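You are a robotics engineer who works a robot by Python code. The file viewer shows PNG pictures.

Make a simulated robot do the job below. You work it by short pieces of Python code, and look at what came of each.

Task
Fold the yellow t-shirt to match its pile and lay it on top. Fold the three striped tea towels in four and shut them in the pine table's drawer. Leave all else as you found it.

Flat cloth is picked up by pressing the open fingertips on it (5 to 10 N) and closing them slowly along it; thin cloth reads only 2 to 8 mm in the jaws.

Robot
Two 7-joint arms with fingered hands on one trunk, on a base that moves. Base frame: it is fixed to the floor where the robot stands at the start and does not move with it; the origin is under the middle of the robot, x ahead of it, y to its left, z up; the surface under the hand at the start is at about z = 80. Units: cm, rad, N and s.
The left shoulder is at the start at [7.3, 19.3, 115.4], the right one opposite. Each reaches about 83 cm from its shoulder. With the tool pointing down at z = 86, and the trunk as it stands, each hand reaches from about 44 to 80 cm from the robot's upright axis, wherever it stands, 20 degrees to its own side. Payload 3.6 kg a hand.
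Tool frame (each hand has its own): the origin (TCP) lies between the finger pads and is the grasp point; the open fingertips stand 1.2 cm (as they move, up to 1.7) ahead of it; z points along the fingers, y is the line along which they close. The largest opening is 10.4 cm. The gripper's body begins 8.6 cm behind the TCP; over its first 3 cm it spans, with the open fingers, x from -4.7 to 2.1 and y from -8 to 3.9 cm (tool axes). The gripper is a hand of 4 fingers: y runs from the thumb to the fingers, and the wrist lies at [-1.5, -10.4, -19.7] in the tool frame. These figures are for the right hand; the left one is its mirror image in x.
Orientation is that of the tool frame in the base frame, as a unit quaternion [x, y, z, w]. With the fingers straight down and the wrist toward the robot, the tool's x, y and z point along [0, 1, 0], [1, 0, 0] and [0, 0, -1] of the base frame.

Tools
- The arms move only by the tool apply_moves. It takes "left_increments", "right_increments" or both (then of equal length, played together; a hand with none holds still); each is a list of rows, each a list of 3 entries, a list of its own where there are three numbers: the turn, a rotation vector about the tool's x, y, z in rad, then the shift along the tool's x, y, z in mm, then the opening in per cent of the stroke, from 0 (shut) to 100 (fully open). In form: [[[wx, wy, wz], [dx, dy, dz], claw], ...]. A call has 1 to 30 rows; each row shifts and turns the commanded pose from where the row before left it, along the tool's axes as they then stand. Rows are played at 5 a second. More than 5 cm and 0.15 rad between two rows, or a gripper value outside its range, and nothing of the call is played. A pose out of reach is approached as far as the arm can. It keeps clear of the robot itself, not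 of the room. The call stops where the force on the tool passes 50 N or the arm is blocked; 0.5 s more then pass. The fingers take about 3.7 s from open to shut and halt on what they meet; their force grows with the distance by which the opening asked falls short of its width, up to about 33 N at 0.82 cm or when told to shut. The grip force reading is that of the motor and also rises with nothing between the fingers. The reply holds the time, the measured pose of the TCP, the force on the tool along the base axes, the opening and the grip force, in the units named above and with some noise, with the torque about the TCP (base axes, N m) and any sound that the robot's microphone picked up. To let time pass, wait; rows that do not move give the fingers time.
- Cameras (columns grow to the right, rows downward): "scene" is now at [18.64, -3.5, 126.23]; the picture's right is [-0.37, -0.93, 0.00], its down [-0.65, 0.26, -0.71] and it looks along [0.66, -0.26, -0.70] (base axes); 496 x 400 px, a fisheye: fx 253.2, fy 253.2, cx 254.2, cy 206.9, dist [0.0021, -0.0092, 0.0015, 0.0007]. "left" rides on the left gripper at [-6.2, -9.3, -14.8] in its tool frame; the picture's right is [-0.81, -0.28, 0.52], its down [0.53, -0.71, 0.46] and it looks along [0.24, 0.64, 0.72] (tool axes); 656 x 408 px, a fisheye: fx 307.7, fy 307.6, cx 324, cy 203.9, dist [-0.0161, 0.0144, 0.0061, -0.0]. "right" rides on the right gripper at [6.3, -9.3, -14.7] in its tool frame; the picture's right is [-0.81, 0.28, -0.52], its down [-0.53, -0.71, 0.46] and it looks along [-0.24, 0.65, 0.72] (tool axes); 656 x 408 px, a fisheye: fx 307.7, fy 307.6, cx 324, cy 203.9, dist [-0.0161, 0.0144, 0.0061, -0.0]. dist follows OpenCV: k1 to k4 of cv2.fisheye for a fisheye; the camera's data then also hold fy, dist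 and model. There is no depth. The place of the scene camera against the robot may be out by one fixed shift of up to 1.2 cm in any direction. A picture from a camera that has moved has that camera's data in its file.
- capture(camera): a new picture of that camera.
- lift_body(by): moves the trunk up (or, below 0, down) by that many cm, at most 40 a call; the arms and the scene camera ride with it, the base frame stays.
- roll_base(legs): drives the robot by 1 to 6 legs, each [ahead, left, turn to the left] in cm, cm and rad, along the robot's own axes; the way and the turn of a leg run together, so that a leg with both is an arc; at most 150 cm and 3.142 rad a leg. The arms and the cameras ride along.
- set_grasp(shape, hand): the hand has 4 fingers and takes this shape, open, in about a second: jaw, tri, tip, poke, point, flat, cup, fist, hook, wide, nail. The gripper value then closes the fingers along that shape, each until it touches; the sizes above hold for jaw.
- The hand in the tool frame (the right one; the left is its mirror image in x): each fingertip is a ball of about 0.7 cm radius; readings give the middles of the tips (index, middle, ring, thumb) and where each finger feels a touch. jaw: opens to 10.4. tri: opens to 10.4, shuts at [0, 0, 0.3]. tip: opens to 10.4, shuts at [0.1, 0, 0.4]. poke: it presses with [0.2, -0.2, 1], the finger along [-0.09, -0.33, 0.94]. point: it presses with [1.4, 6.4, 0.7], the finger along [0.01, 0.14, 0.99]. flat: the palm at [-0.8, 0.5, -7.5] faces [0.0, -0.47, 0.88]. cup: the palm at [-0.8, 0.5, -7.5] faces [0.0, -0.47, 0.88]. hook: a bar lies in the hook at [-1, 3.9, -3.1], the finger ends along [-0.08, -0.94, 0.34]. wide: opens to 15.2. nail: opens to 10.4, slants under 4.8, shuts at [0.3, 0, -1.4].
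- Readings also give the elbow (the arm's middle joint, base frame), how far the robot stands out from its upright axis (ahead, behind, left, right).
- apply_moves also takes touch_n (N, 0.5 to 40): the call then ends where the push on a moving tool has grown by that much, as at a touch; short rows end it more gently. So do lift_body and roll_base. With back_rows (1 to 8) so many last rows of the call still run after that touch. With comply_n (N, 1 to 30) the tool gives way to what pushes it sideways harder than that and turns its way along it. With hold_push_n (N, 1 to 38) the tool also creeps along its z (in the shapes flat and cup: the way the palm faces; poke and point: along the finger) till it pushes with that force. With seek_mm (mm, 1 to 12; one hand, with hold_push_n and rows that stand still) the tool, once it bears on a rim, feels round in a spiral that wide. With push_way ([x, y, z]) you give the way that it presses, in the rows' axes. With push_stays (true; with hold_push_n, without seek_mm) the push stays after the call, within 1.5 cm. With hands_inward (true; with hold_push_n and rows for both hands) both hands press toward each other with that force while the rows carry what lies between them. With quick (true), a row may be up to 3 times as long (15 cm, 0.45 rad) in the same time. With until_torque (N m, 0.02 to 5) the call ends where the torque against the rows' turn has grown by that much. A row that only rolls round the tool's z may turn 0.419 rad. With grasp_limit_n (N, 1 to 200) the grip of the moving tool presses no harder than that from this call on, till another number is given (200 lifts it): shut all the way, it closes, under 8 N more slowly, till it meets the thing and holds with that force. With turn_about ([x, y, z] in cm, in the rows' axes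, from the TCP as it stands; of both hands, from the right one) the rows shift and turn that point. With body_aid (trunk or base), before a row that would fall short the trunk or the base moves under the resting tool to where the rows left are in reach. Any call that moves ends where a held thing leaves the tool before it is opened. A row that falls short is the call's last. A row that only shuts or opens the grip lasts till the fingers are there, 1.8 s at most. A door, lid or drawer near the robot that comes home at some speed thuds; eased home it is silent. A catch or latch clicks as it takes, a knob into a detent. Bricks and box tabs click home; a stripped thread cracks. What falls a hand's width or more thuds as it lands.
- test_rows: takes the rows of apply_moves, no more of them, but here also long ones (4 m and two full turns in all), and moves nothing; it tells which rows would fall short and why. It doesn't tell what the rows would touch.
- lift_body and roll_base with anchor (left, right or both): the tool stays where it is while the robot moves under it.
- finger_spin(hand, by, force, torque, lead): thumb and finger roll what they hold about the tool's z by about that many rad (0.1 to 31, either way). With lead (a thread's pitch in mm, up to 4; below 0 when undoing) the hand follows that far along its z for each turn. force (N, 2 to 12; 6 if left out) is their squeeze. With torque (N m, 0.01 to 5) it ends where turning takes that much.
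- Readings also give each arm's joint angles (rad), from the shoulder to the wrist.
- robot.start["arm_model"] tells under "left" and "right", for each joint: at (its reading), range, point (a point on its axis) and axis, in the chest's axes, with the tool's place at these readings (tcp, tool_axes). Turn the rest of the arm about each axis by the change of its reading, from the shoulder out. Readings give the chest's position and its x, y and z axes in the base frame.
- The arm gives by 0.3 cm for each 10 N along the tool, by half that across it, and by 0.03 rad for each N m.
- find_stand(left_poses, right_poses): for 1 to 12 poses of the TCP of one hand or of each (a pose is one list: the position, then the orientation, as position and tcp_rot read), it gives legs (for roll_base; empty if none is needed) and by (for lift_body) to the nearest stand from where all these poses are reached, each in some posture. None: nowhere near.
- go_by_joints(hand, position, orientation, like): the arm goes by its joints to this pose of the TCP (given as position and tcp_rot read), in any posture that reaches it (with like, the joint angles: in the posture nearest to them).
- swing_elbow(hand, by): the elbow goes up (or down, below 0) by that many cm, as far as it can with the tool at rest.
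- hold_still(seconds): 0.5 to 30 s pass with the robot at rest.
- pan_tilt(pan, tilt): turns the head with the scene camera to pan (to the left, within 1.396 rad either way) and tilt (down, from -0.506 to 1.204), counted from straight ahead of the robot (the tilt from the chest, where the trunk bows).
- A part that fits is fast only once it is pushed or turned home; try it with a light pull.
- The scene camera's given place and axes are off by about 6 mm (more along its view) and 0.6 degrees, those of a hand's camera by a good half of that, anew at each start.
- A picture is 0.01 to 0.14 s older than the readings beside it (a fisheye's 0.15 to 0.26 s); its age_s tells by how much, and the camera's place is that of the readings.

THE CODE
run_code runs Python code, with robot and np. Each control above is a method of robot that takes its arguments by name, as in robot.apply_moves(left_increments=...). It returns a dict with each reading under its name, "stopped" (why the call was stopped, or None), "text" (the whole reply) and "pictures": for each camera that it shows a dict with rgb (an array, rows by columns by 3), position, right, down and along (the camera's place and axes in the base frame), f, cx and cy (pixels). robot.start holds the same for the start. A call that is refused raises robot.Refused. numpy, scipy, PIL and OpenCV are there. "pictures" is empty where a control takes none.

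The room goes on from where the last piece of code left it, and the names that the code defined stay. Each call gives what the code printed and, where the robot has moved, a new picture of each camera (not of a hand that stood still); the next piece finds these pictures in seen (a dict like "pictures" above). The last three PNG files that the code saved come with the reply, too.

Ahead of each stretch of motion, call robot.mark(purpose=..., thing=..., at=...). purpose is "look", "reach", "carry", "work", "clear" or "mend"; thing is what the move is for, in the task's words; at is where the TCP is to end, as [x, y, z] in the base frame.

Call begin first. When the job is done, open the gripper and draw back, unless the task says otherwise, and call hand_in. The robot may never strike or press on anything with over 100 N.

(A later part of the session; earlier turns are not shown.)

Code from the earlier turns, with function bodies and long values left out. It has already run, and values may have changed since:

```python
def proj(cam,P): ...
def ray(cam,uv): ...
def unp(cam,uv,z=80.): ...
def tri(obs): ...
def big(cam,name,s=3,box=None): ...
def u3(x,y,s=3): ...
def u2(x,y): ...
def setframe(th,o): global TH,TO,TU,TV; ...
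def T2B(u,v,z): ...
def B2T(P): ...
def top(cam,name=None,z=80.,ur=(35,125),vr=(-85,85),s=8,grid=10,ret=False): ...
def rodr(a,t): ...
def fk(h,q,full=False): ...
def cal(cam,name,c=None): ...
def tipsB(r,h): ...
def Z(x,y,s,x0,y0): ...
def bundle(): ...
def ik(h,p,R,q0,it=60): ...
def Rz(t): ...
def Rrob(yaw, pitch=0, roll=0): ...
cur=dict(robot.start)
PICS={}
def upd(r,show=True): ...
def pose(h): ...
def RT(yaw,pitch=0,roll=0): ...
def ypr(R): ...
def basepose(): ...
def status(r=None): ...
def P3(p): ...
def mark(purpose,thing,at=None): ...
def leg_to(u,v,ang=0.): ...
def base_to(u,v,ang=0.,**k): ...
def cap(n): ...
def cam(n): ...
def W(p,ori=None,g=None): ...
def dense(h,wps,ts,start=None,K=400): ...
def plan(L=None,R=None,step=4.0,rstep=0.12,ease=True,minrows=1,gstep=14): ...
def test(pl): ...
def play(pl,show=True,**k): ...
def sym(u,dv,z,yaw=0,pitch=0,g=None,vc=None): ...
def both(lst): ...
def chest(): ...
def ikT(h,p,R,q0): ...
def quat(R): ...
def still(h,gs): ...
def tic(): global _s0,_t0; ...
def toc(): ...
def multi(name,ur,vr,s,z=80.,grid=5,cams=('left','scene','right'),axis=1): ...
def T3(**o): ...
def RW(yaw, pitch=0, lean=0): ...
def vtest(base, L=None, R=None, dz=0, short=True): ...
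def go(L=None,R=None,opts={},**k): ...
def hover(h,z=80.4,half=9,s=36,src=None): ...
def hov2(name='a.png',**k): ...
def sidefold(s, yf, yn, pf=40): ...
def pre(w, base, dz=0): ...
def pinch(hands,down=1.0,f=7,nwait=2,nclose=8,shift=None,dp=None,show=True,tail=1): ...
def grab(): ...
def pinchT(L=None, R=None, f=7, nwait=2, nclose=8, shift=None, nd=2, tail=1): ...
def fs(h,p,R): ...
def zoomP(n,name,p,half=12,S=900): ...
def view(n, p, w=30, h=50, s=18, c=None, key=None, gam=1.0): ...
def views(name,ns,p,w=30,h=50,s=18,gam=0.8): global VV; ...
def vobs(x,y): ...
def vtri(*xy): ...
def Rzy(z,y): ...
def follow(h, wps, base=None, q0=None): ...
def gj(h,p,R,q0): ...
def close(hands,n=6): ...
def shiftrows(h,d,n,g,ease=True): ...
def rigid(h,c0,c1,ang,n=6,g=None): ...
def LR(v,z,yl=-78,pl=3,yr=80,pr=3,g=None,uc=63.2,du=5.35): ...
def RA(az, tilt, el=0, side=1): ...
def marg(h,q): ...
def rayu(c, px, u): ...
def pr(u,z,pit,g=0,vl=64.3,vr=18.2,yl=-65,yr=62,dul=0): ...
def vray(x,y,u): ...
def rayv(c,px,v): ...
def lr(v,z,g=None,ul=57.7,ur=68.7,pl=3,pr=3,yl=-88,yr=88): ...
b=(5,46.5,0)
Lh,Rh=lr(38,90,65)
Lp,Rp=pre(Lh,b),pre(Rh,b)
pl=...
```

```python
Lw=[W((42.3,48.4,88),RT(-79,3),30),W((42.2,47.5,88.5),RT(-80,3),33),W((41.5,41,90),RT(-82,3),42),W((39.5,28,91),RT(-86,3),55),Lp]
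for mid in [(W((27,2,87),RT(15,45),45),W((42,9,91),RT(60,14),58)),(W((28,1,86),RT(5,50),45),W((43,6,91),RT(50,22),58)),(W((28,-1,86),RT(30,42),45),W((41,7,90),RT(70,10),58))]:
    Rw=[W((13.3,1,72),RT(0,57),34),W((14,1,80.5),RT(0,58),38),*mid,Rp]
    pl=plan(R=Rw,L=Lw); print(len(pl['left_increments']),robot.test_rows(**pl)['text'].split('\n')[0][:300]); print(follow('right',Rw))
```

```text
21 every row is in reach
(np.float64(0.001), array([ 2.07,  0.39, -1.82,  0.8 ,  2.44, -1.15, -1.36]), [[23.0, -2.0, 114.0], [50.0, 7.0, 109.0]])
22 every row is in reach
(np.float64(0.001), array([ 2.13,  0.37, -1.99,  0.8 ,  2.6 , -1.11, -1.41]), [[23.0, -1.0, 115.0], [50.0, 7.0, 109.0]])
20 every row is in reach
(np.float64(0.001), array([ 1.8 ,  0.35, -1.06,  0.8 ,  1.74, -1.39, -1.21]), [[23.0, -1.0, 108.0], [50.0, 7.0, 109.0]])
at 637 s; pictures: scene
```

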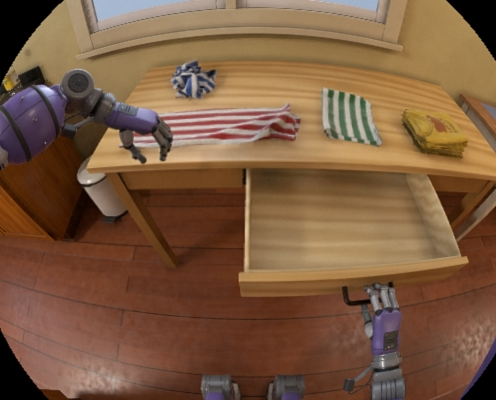

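```python
tic()
mark('reach','red striped tea towel, the middle of the strip',(68.7,38,81.5))
r=play(pl)
if not r['stopped']:
    r=base_to(*b); status()
toc()
```

```text
STOPPED: stopped in row 3 (right hand): the arm was blocked (arm near the robot's body); the commanded pose is now the measured one
  L [42.3 48.5 88. ] ypr [-79.   3.  -0.] w 3.22 gf 0.1 F [-0.3  0.2  0. ] q [1.87, 0.9, -1.48, 1.32, 2.09, -1.11, -1.15] elb [ 14.  69. 111.]
  R [13.9  1.  72. ] ypr [-0. 57. -0.] w 3.7 gf 0.0 F [-0.8 -0.2  1. ] q [-0.35, -0.04, 0.29, 1.8, 2.86, -0.76, -2.73] elb [-29.   8.  93.]
  base [-14.365  26.84    0.   ] t 638.2 chest [ -8.6  26.8 116. ]
wall 1 s for sim 1.0 s; now 11:48
at 638 s; pictures: scene, right
```

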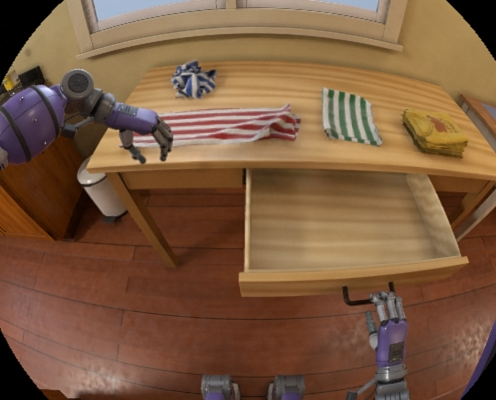

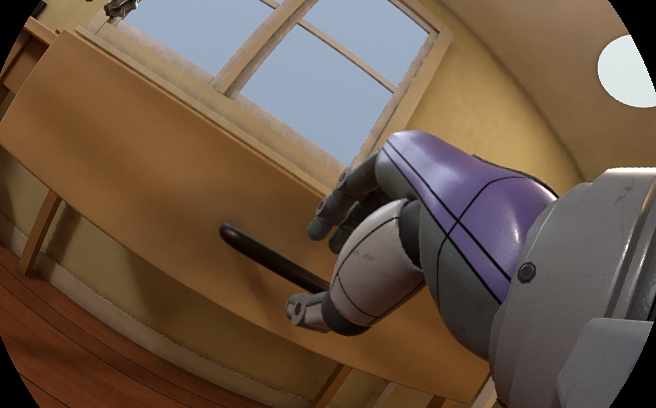

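```python
grab()
top(cam('scene'),'a.png',80.6,(48,80),(2,74),18,5)
multi('b.png',(48,80),(2,74),13,z=80.6,cams=('left','right'),axis=0)
```

```text
at 638 s; pictures: a.png, b.png
```

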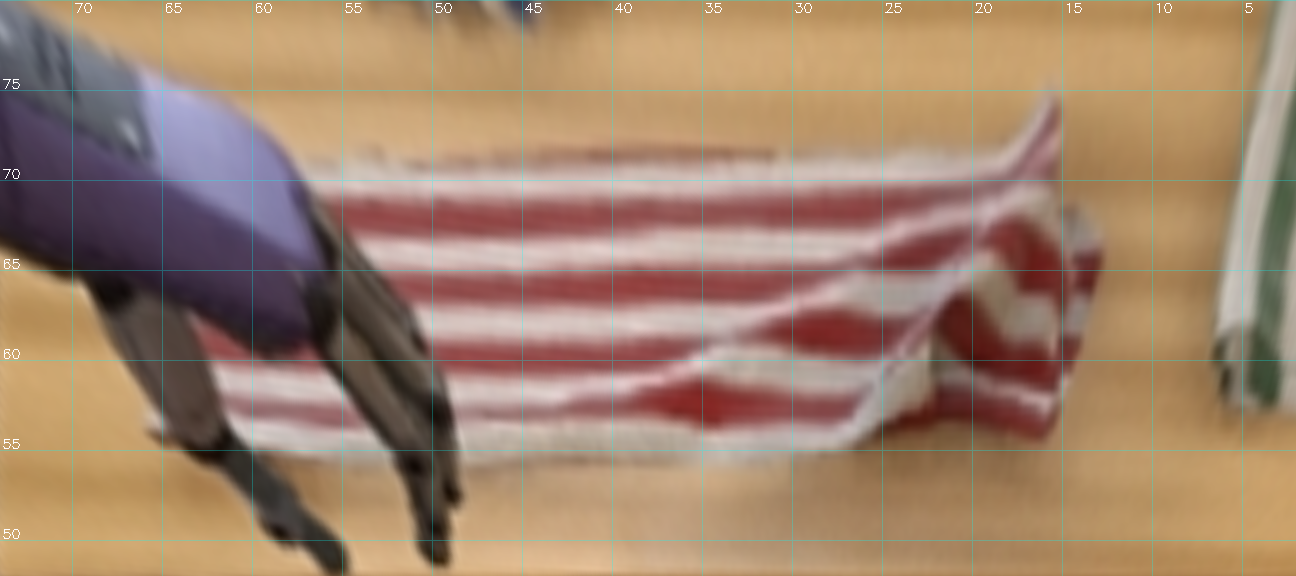

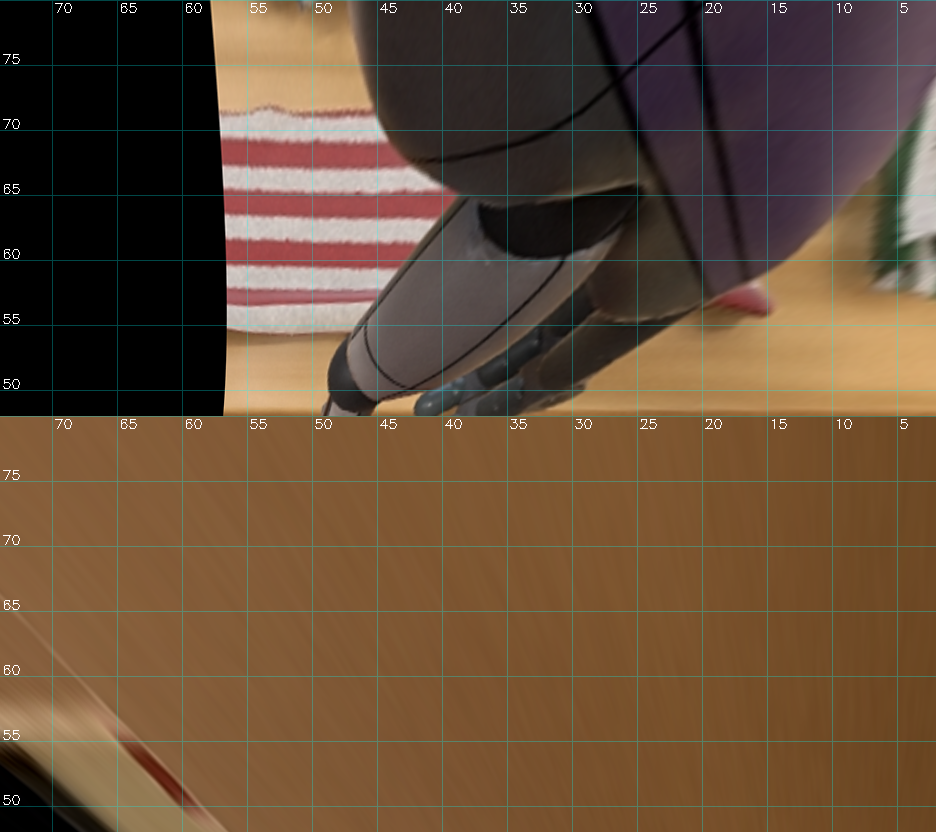

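```python
tic()
Rw=[W((14.6,-2,76.5),RT(0,54),36),W((16,-4,82),RT(5,52),40),W((28,-3,87),RT(30,40),45),W((41,7,90),RT(70,10),58),Rp]
Lw=[W((42.3,48.4,88),RT(-79,3),32),W((42.2,47.5,88.5),RT(-80,3),33),W((41.5,41,90),RT(-82,3),42),W((39.5,28,91),RT(-86,3),55),Lp]
r=go(R=Rw,L=Lw)
if not r['stopped']:
    r=base_to(*b); status()
toc()
```

```text
L [38.3 18.3 90. ] ypr [-88.   3.  -0.] w 6.75 gf 0.1 F [-0.4  0.2  0.2] q [1.97, 0.34, -1.6, 1.41, 1.85, -0.88, -0.6] elb [ 23.  54. 112.]
  R [49.3 18.5 89.9] ypr [88.  3.  0.] w 6.73 gf 0.0 F [-0.8 -0.9  0.6] q [1.75, 0.32, -0.92, 0.79, 1.61, -1.45, -1.21] elb [ 22.   0. 107.]
  base [-14.375  26.837   0.   ] t 643.0 chest [ -8.6  26.8 116.1]
  L [56.9 37.9 90. ] ypr [-88.   3.  -0.] w 6.76 gf 0.1 F [-0.2 -0.3  0.3] q [1.97, 0.34, -1.6, 1.41, 1.85, -0.88, -0.6] elb [ 42.  73. 112.]
  R [67.9 38.1 90. ] ypr [88.  3.  0.] w 6.73 gf 0.0 F [-0.9 -0.9  0.6] q [1.75, 0.32, -0.92, 0.79, 1.61, -1.45, -1.21] elb [ 41.  20. 107.]
  base [4.0650e+00 4.6716e+01 2.0000e-03] t 645.4 chest [ 10.   46.4 116.1]
  L [56.9 37.9 90. ] ypr [-88.   3.  -0.] w 6.76 gf 0.1 F [-0.2 -0.3  0.3] q [1.97, 0.34, -1.6, 1.41, 1.85, -0.88, -0.6] elb [ 42.  73. 112.]
  R [67.9 38.1 90. ] ypr [88.  3.  0.] w 6.73 gf 0.0 F [-0.9 -0.9  0.6] q [1.75, 0.32, -0.92, 0.79, 1.61, -1.45, -1.21] elb [ 41.  20. 107.]
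  base [4.0650e+00 4.6716e+01 2.0000e-03] t 645.4 chest [ 10.   46.4 116.1]
wall 6 s for sim 7.2 s; now 11:49
at 645 s; pictures: scene, right, left
```

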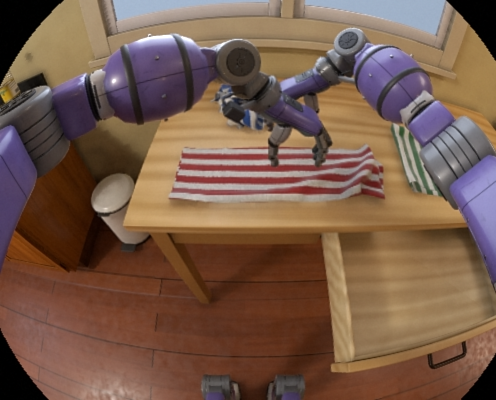

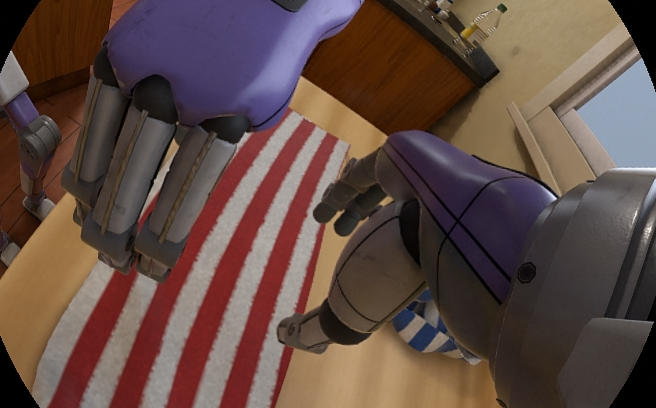

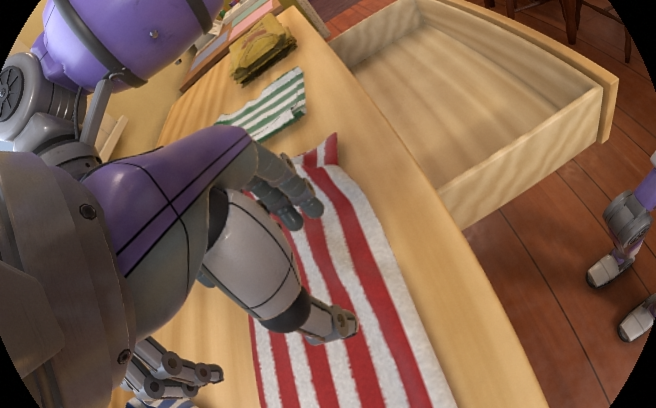

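```python
tic()
Lh,Rh=lr(38.1,84,65,ul=57.8,ur=68.6)
r=go(L=[Lh],R=[Rh])
r=pinchT(L=((57.8,38.1,81.6),None),R=((68.6,38.1,81.6),None),f=8,nwait=4,nclose=14,tail=2)
toc()
```

```text
L [57.8 38.2 84. ] ypr [-88.   3.  -0.] w 6.76 gf 0.1 F [-0.  -0.2  0.6] q [1.85, 0.3, -1.6, 1.3, 1.82, -0.84, -0.71] elb [ 42.  72. 108.]
  R [68.6 38.2 83.9] ypr [88.  3.  0.] w 6.73 gf 0.1 F [-0.8 -0.5  1.3] q [1.71, 0.23, -0.91, 0.56, 1.59, -1.39, -1.38] elb [ 41.  22. 106.]
  base [4.0960e+00 4.6749e+01 2.0000e-03] t 646.5 chest [ 10.1  46.5 116.1]
  L [57.9 37.9 81.1] ypr [-88.   3.   0.] w 1.37 gf 11.6 F [ 0.  -1.3  7.6] q [1.78, 0.28, -1.58, 1.25, 1.8, -0.82, -0.76] elb [ 41.  72. 106.]
  R [68.6 38.2 81.1] ypr [88.  3.  0.] w 1.41 gf 12.3 F [-1.9 -0.6  7.9] q [1.71, 0.16, -0.89, 0.4, 1.58, -1.36, -1.5] elb [ 42.  24. 106.]
  base [4.0960e+00 4.6749e+01 2.0000e-03] t 654.1 chest [ 10.   46.5 116.1]
left_increments [[-0.58, 1.26, 0.34], [1.13, 1.31, 0.29], [2.81, 1.12, 0.08], [-0.09, -0.38, -0.12]]
right_increments [[0.59, 1.23, 0.27], [-1.14, 1.29, 0.3], [-2.76, 1.0, 0.14], [0.07, -0.63, -0.05]]
wall 31 s for sim 8.7 s; now 11:49
at 654 s; pictures: scene, right, left
```

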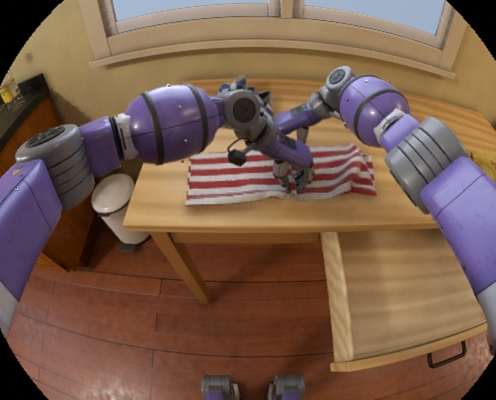

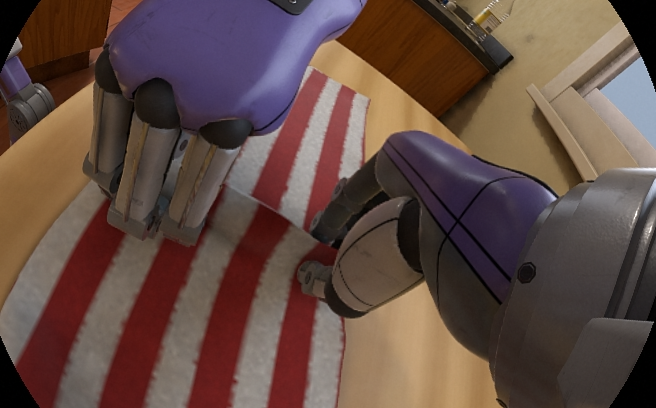

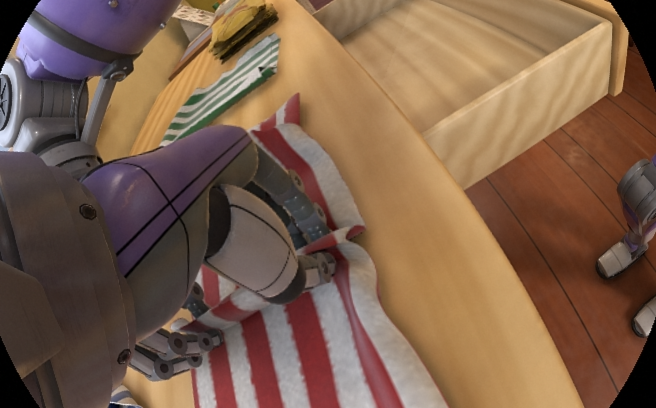

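```python
tic()
mark('work','red striped tea towel: second fold, lifting it by its middle',(66,38.1,109))
r=go(**both([lr(38.1,88,0,ul=57.6,ur=68.4),lr(38.1,99,0,ul=56.6,ur=67.4),lr(38.1,109,0,ul=54.6,ur=65.4)]),step=2.6)
toc()
```

```text
L [ 54.7  38.2 108.6] ypr [-88.   3.  -0.] w 1.27 gf 11.7 F [-0.1  0.2 -0.2] q [2.24, 0.34, -1.39, 1.46, 1.97, -1.18, -0.42] elb [ 42.  74. 120.]
  R [ 65.4  38.1 108.6] ypr [88.  3. -0.] w 1.12 gf 12.2 F [-1.  -0.4  0.4] q [2.0, 0.36, -0.82, 0.96, 1.65, -1.7, -0.9] elb [ 42.  18. 115.]
  base [4.0960e+00 4.6749e+01 2.0000e-03] t 657.0 chest [ 10.1  46.5 116.2]
wall 12 s for sim 2.9 s; now 11:50
at 657 s; pictures: scene, right, left
```

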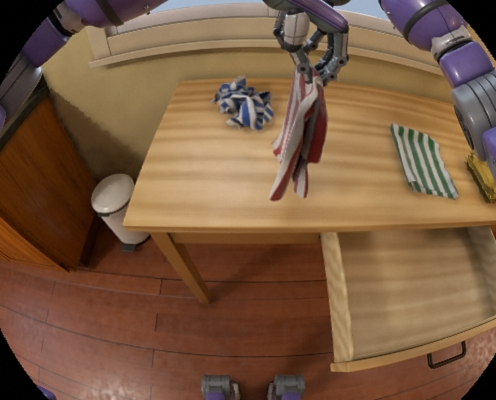

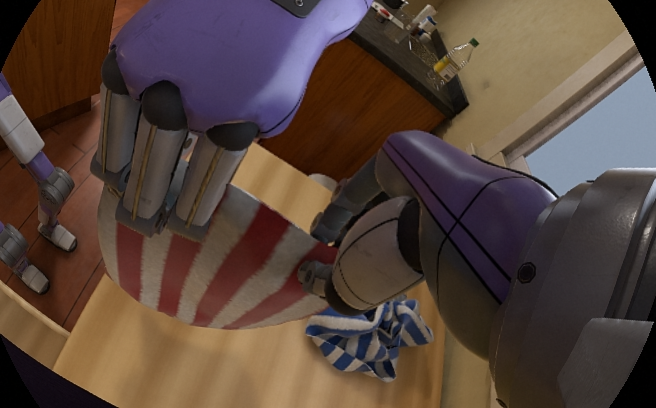

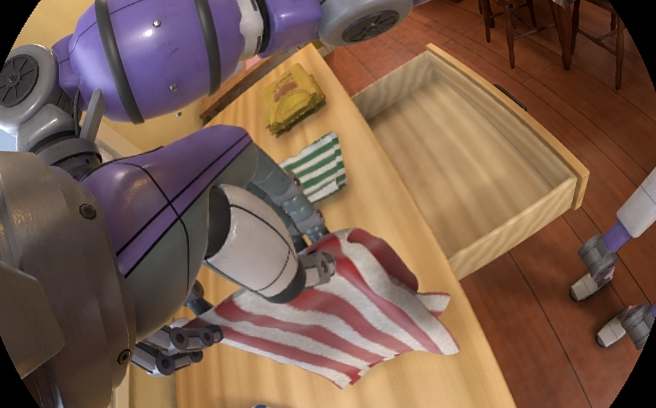

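```python
grab()
for n in ['scene','right','left']: PICS[n]=robot.capture(camera=n)['pictures'][n]
views('b.png',['left','scene','right'],(60,38,94),w=30,h=40,s=20)
```

```text
at 659 s; pictures: b.png
```

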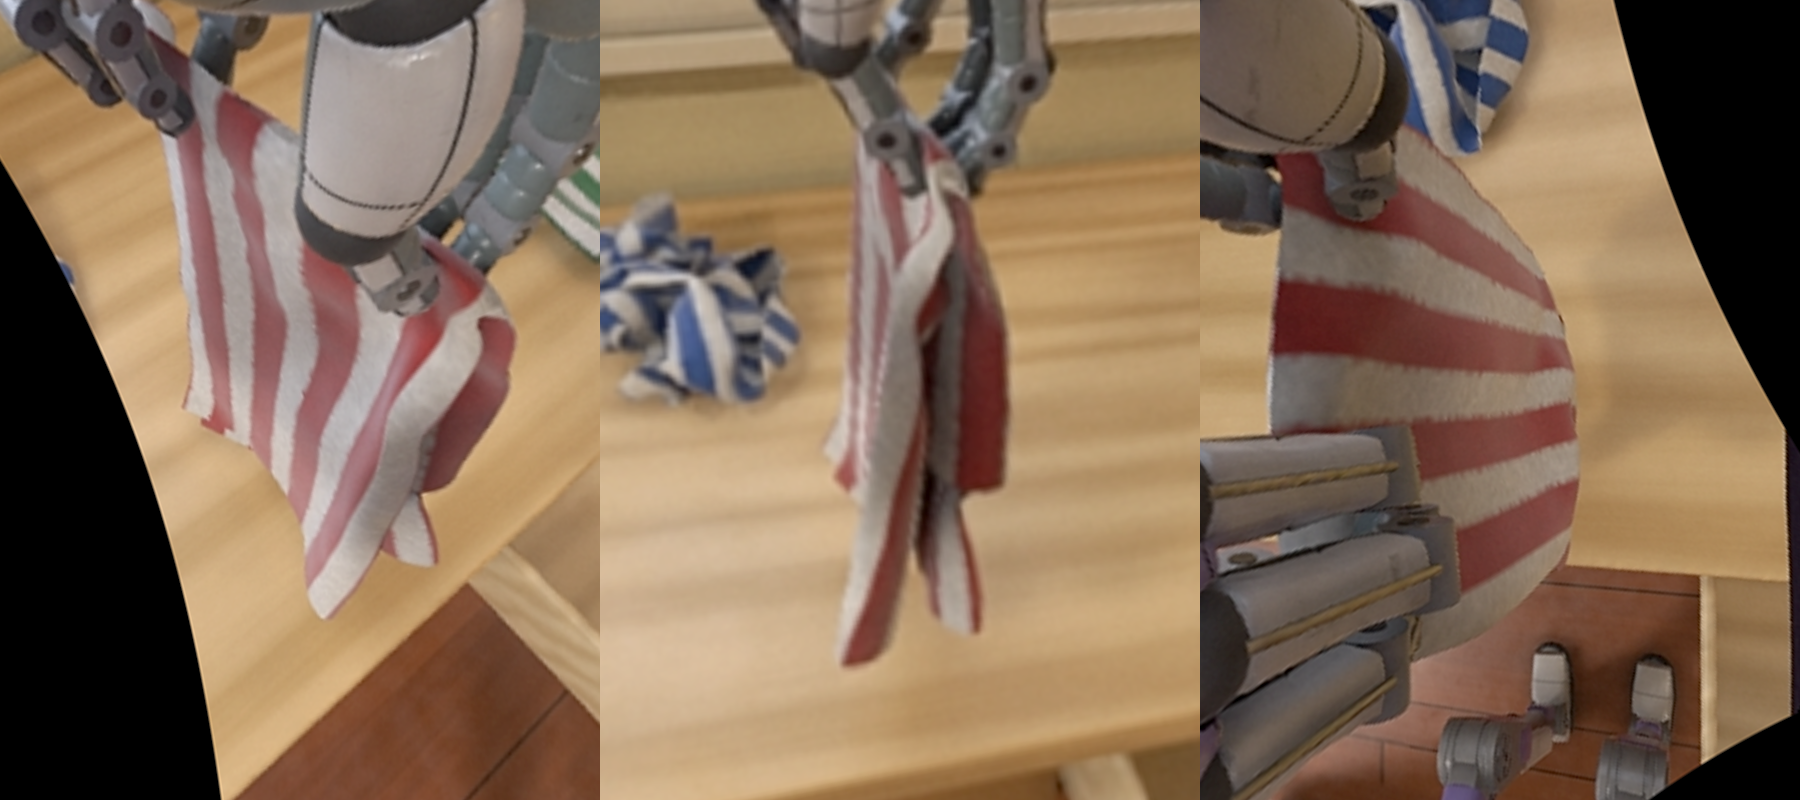

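```python
views('b.png',['left','scene','right'],(60,38,94),w=30,h=40,s=20)
print('left near'); vtri((325,617),(845,665))
print('right near'); vtri((433,565),(975,632))
print('kink'); vtri((440,487),(1000,490))
print('left far'); vtri((185,410),(825,452))
views('c.png',['left','scene'],(55,38,92),w=16,h=24,s=40)
```

```text
left near
[52.3 42.4 83.9] [[0.0, 0.1], [0.1, -0.0]]
right near
[50.3 36.6 87.3] [[-0.2, -0.4], [-0.3, 0.1]]
kink
[52.3 35.5 94.2] [[-2.0, -3.5], [-2.3, 0.7]]
left far
[68.5 40.9 83.9] [[-0.1, -0.2], [-0.1, 0.0]]
at 659 s; pictures: b.png, c.png
```

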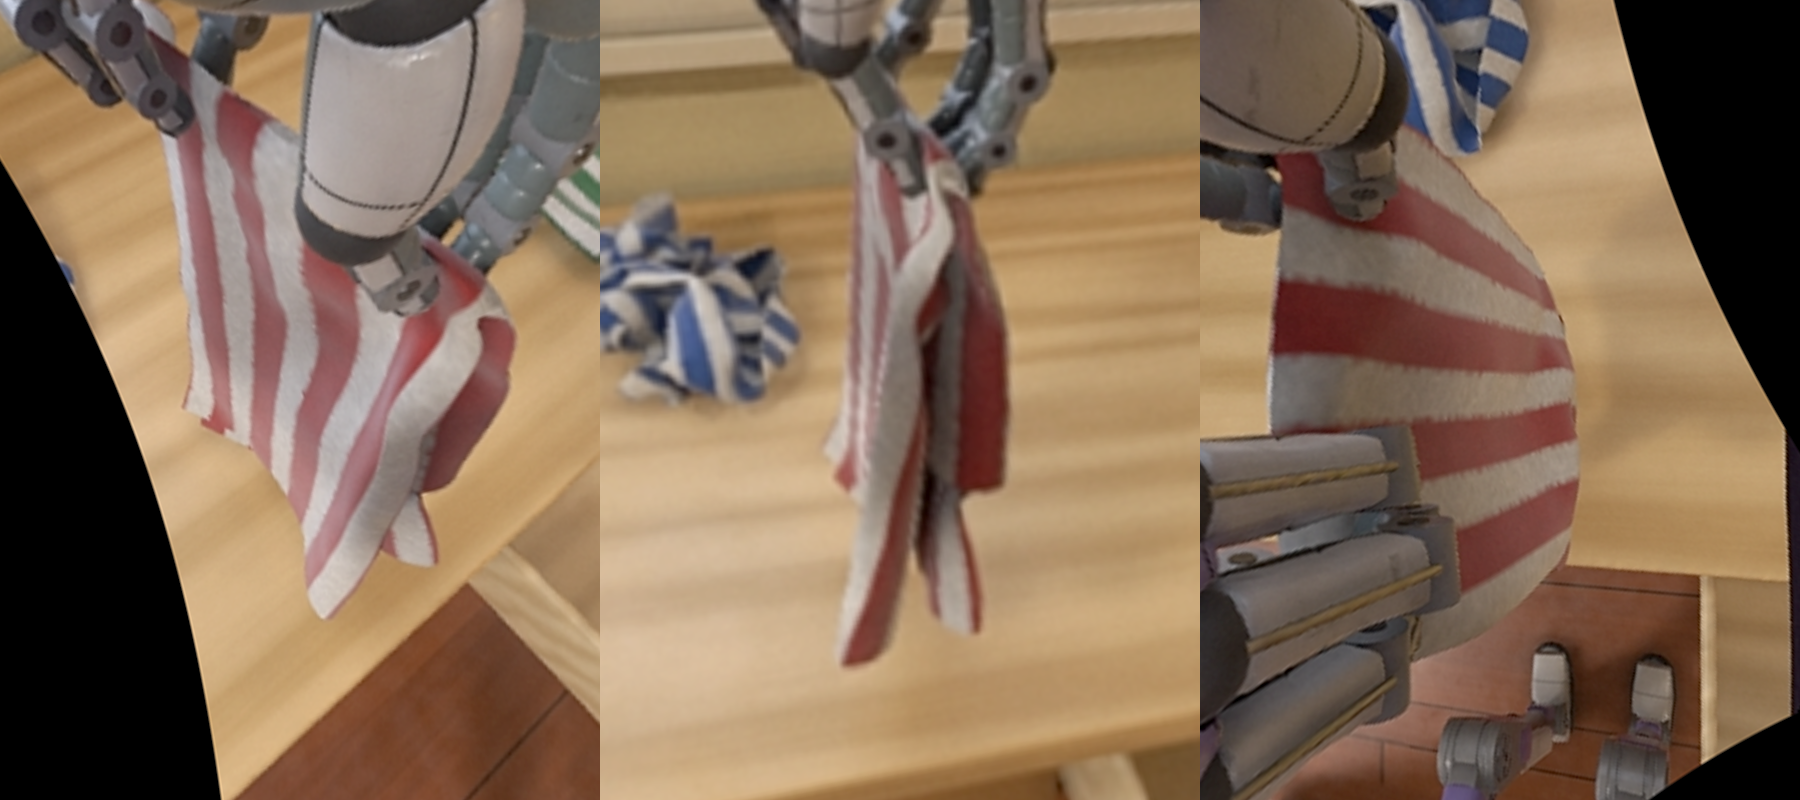

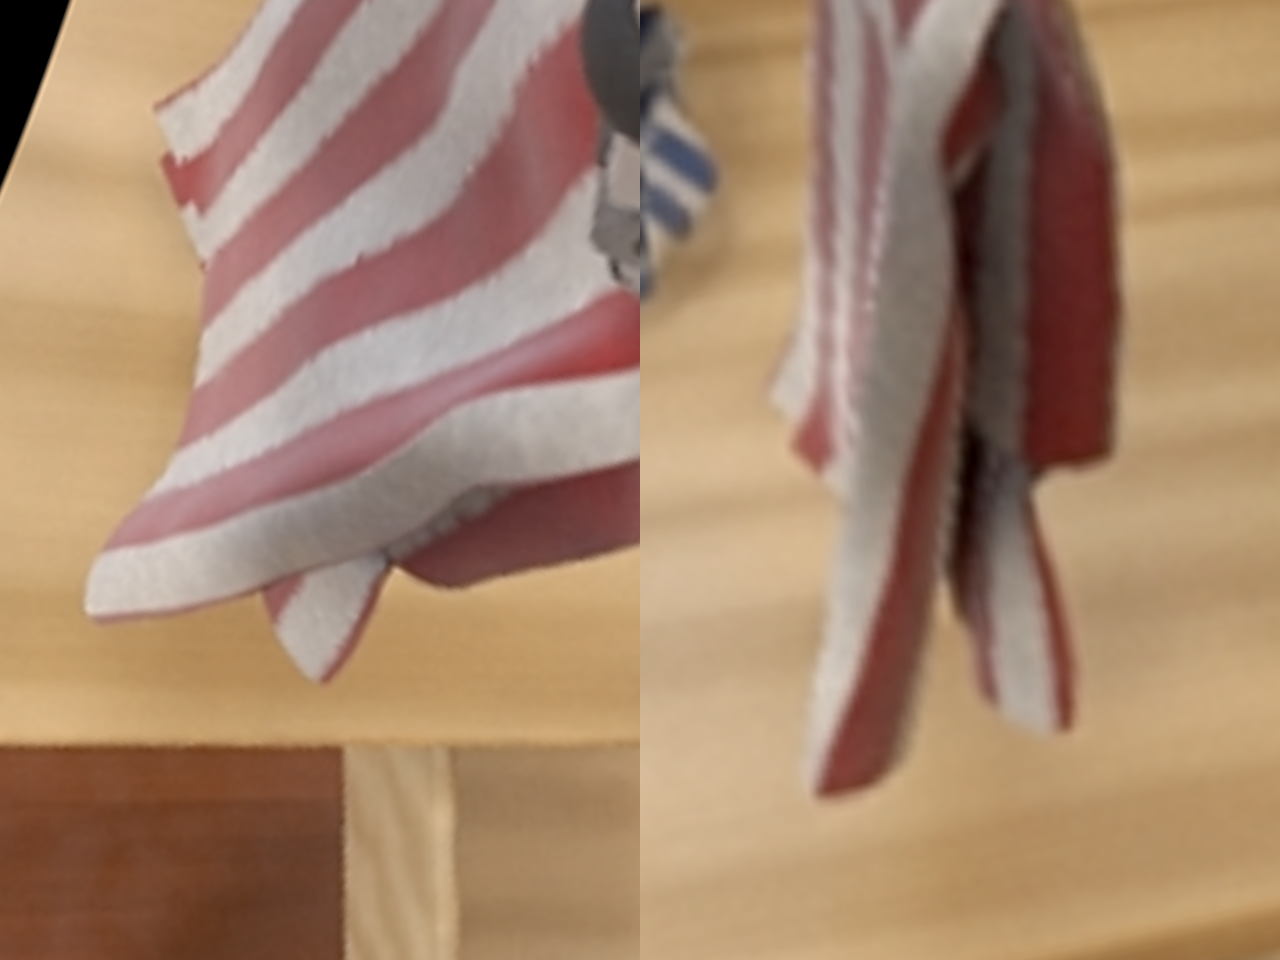

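```python
def lrl(v,z,lean=0,g=0,ul=29.2,ur=40.0,yl=-88,yr=88): return W((ul,v,z),RW(yl,0,lean),g),W((ur,v,z),RW(yr,0,lean),g)
lay=[lrl(-16,100,-10),lrl(-19,91.5,-15),lrl(-13,89.6,-15),lrl(-6.5,84,-18),lrl(1,76,-20),lrl(7,70,-20),lrl(9.5,68.5,-20),lrl(13,68.5,-20)]
for b in [(-13,-3,0),(-16,-3,0),(-19,-3,0),(-16,-7,0),(-16,1,0)]:
    print(b,vtest(b,**both(lay)))
```

```text
(-13, -3, 0) right hand would fall short: row 8 (row 8: joint 2 at its end (1 is at the shoulder); short by 2.4 cm and 0.0 rad; the last pose is in reach with the trunk moved by -15.0 cm; with body_aid the robot looks for a place from which th
(-16, -3, 0) right hand would fall short: row 6, 7, 8 (row 6: joint 2 at its end (1 is at the shoulder); short by 0.4 cm and 0.0 rad; the last pose is in reach with the trunk moved by -10.0 cm; with body_aid the robot looks for a place from wh
(-19, -3, 0) right hand would fall short: row 6, 7, 8 (row 6: the arm is stretched; short by 5.2 cm and 0.0 rad; the last pose is in reach with the trunk moved by -15.0 cm; with body_aid the robot looks for a place from which the rows are in r
(-16, -7, 0) right hand would fall short: row 6, 7, 8 (row 6: joint 2 at its end (1 is at the shoulder); short by 3.6 cm and 0.0 rad; no clear posture reaches the last pose from here; it does with the base 10.0 cm ahead and 0.0 to the left and
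(-16, 1, 0) right hand would fall short: row 7, 8 (row 7: the arm is stretched; short by 0.3 cm and 0.0 rad; the last pose is in reach with the trunk moved by -15.0 cm; with body_aid the robot looks for a place from which the rows are in reac
at 659 s; pictures: scene
```

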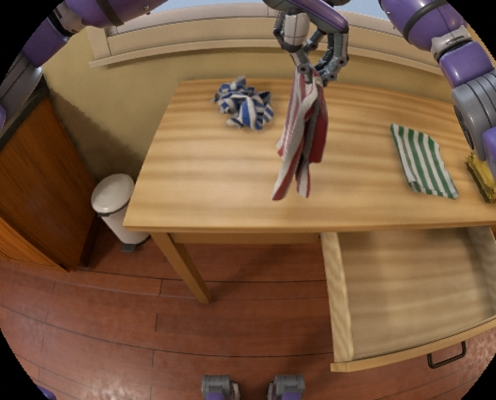

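```python
for b in [(-13,2,0),(-13,5,0),(-11,3,0),(-13,8,0),(-10,6,0)]:
    print(b,vtest(b,**both(lay))[:260])
    print('   ',follow('left',[w[0] for w in lay[:2]],base=b),follow('right',[w[1] for w in lay],base=b))
```

```text
(-13, 2, 0) every row is in reach
    (np.float64(0.001), array([ 1.96,  0.21, -1.66,  1.7 ,  1.49, -0.57, -0.06]), [[26.0, 25.0, 111.0], [30.0, -4.0, 108.0]]) (np.float64(0.001), array([ 1.49, -0.22, -1.22,  0.58,  1.08, -1.11, -0.83]), [[20.0, -8.0, 99.0], [41.0, 10.0, 91.0]])
(-13, 5, 0) every row is in reach
    (np.float64(0.0), array([ 1.97,  0.11, -1.67,  1.61,  1.49, -0.56, -0.04]), [[26.0, 25.0, 111.0], [30.0, -4.0, 108.0]]) (np.float64(0.001), array([ 1.46, -0.09, -1.22,  0.76,  1.06, -1.15, -0.79]), [[20.0, -9.0, 98.0], [41.0, 10.0, 91.0]])
(-11, 3, 0) every row is in reach
    (np.float64(0.0), array([ 1.98,  0.18, -1.7 ,  1.75,  1.39, -0.54,  0.09]), [[28.0, 25.0, 112.0], [30.0, -4.0, 108.0]]) (np.float64(0.001), array([ 1.43, -0.1 , -1.24,  0.84,  1.02, -1.16, -0.7 ]), [[22.0, -11.0, 97.0], [41.0, 10.0, 91.0]])
(-13, 8, 0) every row is in reach
    (np.float64(0.0), array([ 1.97,  0.02, -1.68,  1.52,  1.51, -0.55, -0.05]), [[26.0, 25.0, 111.0], [30.0, -4.0, 108.0]]) (np.float64(0.001), array([ 1.43,  0.01, -1.2 ,  0.89,  1.06, -1.18, -0.78]), [[20.0, -9.0, 97.0], [41.0, 10.0, 91.0]])
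(-10, 6, 0) every row is in reach
    (np.float64(0.0), array([ 2.01,  0.09, -1.73,  1.7 ,  1.35, -0.52,  0.17]), [[29.0, 25.0, 112.0], [30.0, -4.0, 108.0]]) (np.float64(0.001), array([ 1.39,  0.02, -1.23,  1.03,  1.  , -1.21, -0.65]), [[22.0, -12.0, 96.0], [41.0, 10.0, 91.0]])
at 659 s; pictures: scene
```

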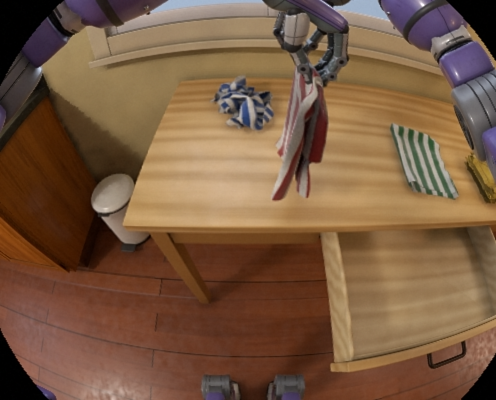

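```python
tic()
mark('carry','red striped tea towel, into the drawer',(40,9.5,68.5))
r=base_to(-12,4,0.)
if not r['stopped']:
    r=go(**both([lrl(-12,105,-6,ul=31.5,ur=42.3),lrl(-18,98,-13),lrl(-19,93.5,-15)]),step=3)
toc()
```

```text
L [ 38.3  -5.2 108.6] ypr [-88.   2.  -0.] w 1.27 gf 11.7 F [-0.2  0.  -0.3] q [2.24, 0.34, -1.39, 1.46, 1.96, -1.18, -0.42] elb [ 25.  30. 120.]
  R [ 49.   -5.2 108.6] ypr [88.  3. -0.] w 1.12 gf 11.7 F [-1.  -0.5  0.2] q [2.0, 0.36, -0.82, 0.96, 1.65, -1.7, -0.9] elb [ 26. -25. 115.]
  base [-1.1989e+01  3.7140e+00  4.0000e-03] t 663.7 chest [ -6.3   3.2 116.2]
  L [ 29.2 -19.1  93.4] ypr [-88.  15.  -1.] w 1.26 gf 12.0 F [-0.3  0.1  0.2] q [1.98, 0.17, -1.63, 1.7, 1.48, -0.6, 0.0] elb [ 27.  25. 112.]
  R [ 40.  -19.   93.5] ypr [ 88. -15.  -0.] w 1.11 gf 11.8 F [-0.9 -0.7  0.6] q [1.62, 0.82, -0.87, 1.58, 1.55, -1.67, -0.87] elb [ 17. -37. 106.]
  base [-1.1985e+01  3.7050e+00  4.0000e-03] t 666.7 chest [ -6.2   3.2 116.1]
wall 25 s for sim 9.7 s; now 11:52
at 667 s; pictures: scene, right, left
```

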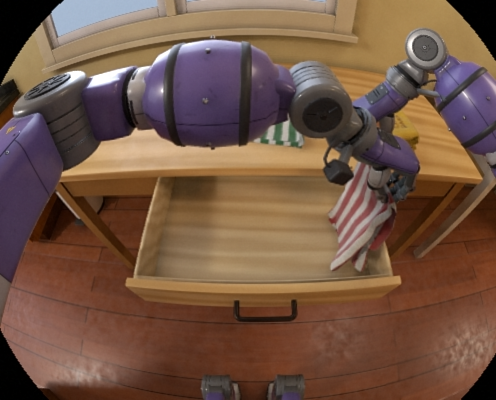

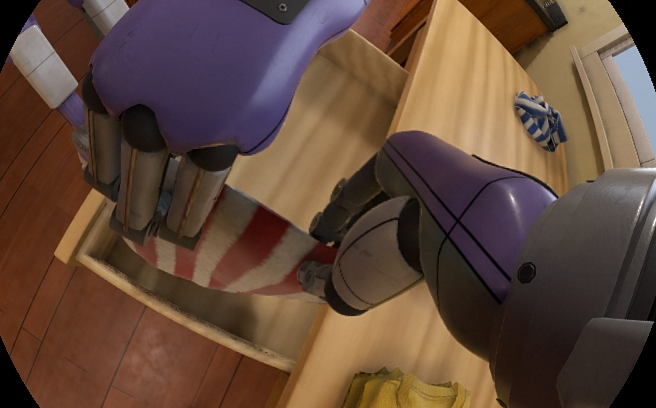

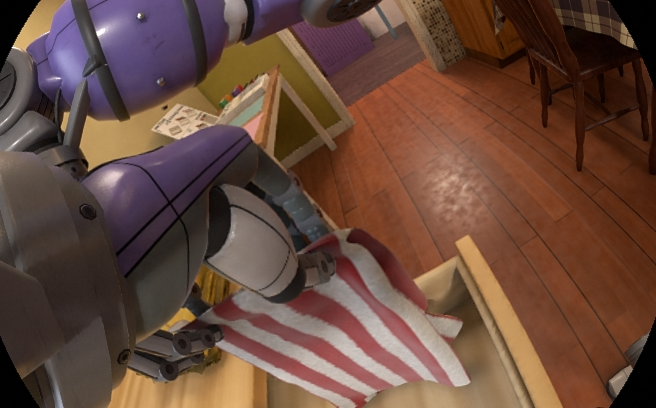

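```python
grab()
for n in ['scene','right','left']: PICS[n]=robot.capture(camera=n)['pictures'][n]
views('b.png',['left','scene','right'],(33,-19,78),w=30,h=40,s=20)
```

```text
at 668 s; pictures: b.png
```

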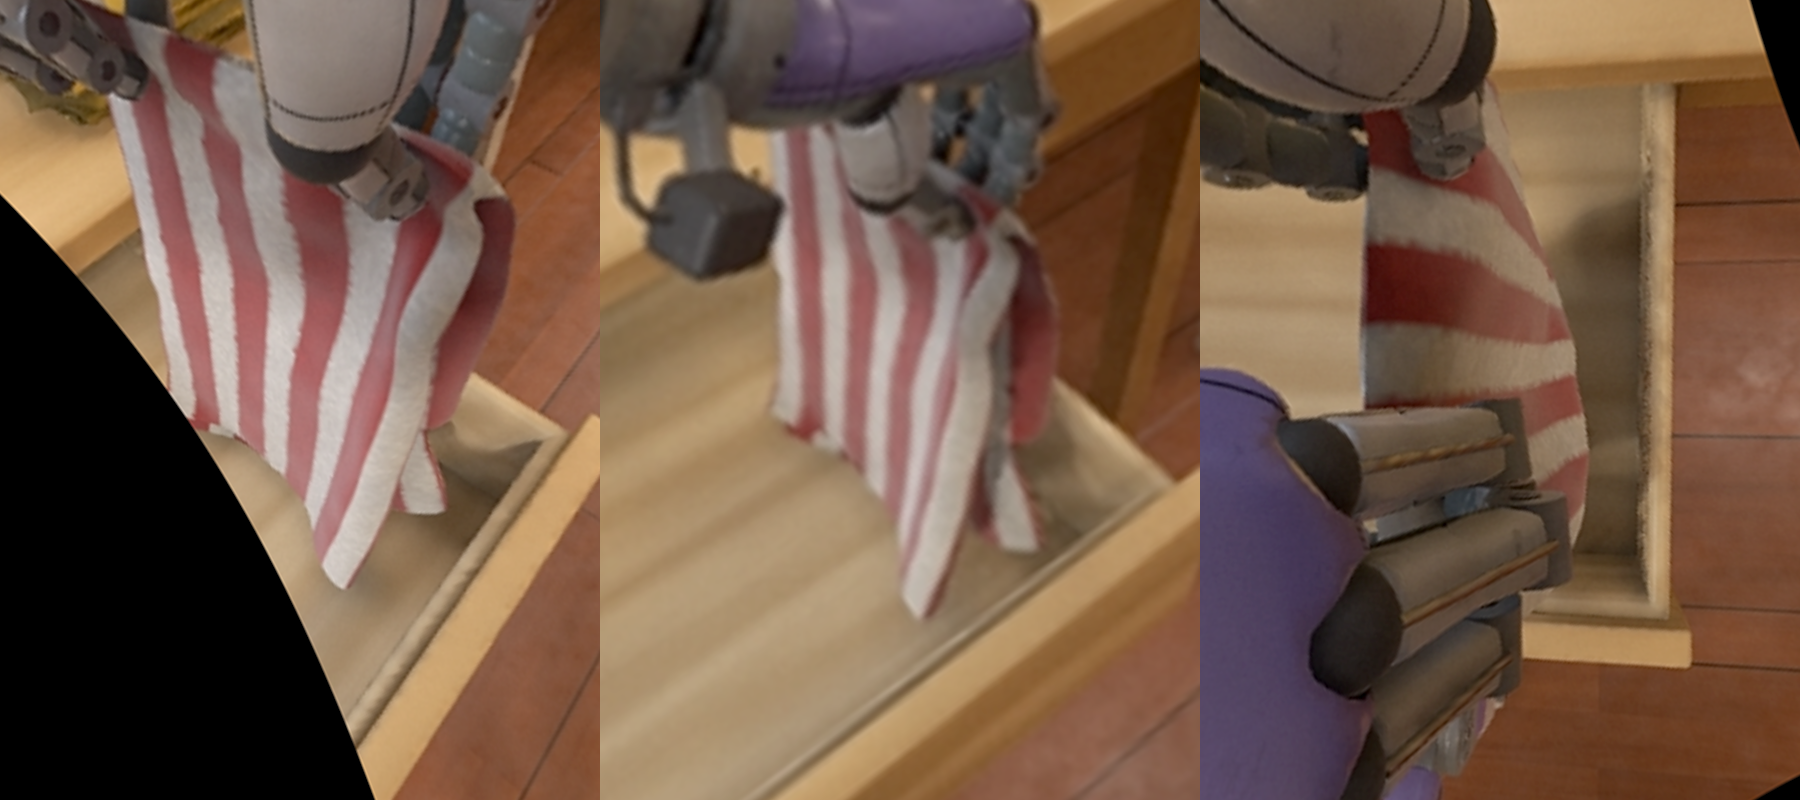

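```python
views('b.png',['left','scene','right'],(33,-19,78),w=30,h=40,s=20)
print('left near'); vtri((343,588),(922,618))
print('right near'); vtri((443,512),(1038,549))
print('floor corner'); vtri((497,500),(1090,545))
print('rim corner'); vtri((562,432),(1172,482),(1668,610))
top(cam('scene'),'a.png',66.3,(20,60),(-32,32),14,5)
```

```text
left near
[ 26.7 -15.3  68.4] [[-0.0, -0.2], [-0.1, -0.0]]
right near
[ 24.6 -21.4  71.8] [[-0.0, -0.1], [-0.0, 0.0]]
floor corner
[ 22.7 -23.1  73.1] [[0.5, 0.9], [0.5, -0.1]]
rim corner
[ 21.9 -27.6  75.4] [[0.6, -0.2], [0.1, -0.2], [0.3, 0.2]]
at 668 s; pictures: b.png, a.png
```

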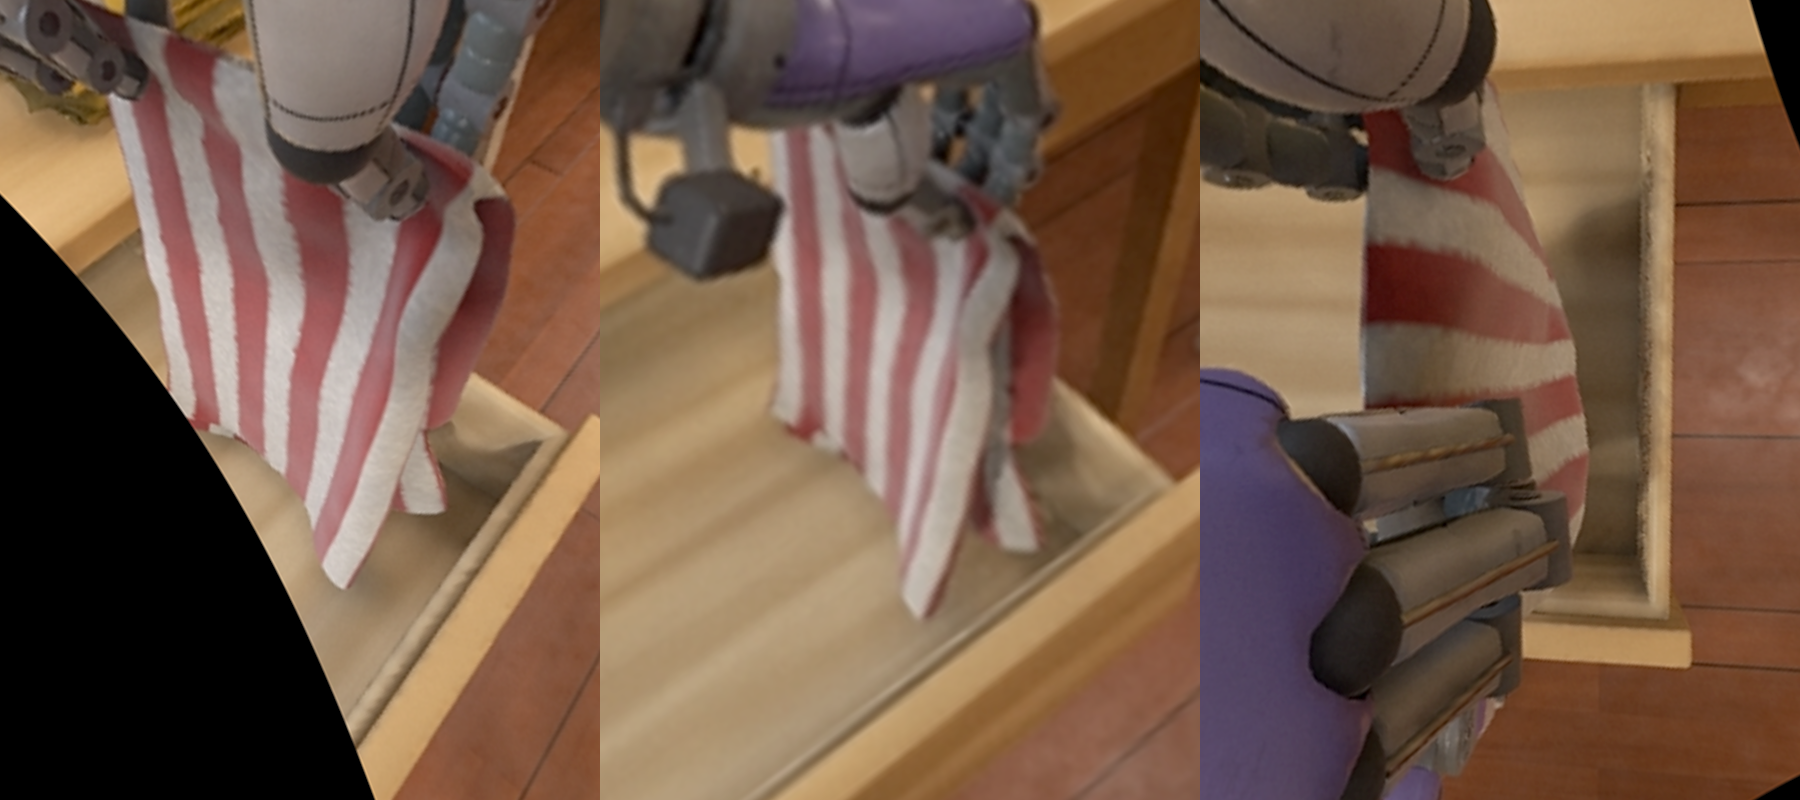

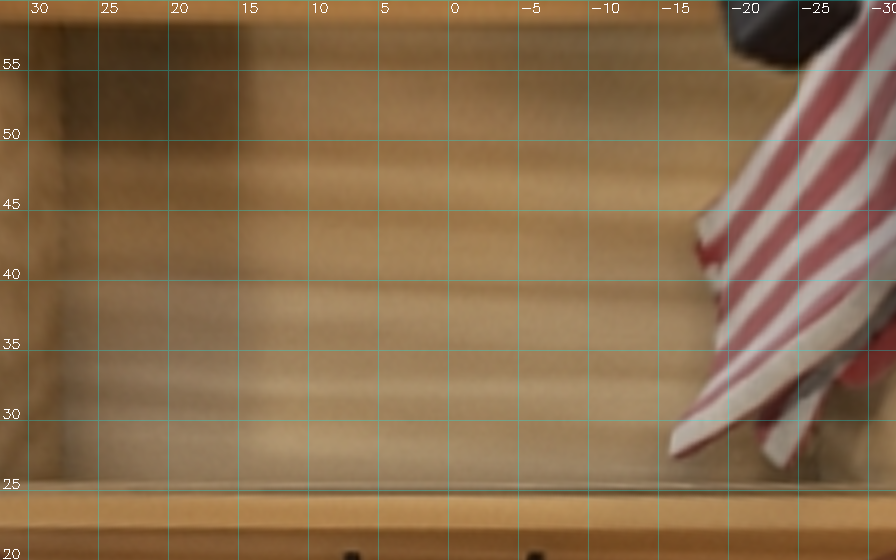

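```python
tic()
k=dict(ul=29.6,ur=40.4)
lay=[lrl(-18.3,91.3,-15,**k),lrl(-9,90.2,-15,**k),lrl(-2.5,84,-17,**k),lrl(4,76,-18,**k),lrl(9,70.3,-18,**k),lrl(11,68.8,-18,**k)]
r=go(**both(lay),step=2.4)
toc()
```

```text
L [29.7 11.1 68.9] ypr [-88.  18.  -0.] w 1.27 gf 11.7 F [ 0.1 -0.2  1. ] q [1.27, 0.83, -1.42, 1.55, 2.14, -0.64, -1.52] elb [12. 44. 99.]
  R [40.4 11.1 68.8] ypr [ 88. -18.  -1.] w 1.11 gf 11.8 F [-0.9 -0.4  1.1] q [1.46, -0.03, -1.25, 0.86, 1.11, -1.13, -0.76] elb [ 21. -12.  98.]
  base [-1.1985e+01  3.7050e+00  4.0000e-03] t 672.1 chest [ -6.3   3.2 116.2]
wall 18 s for sim 5.4 s; now 11:53
at 672 s; pictures: scene, right, left
```

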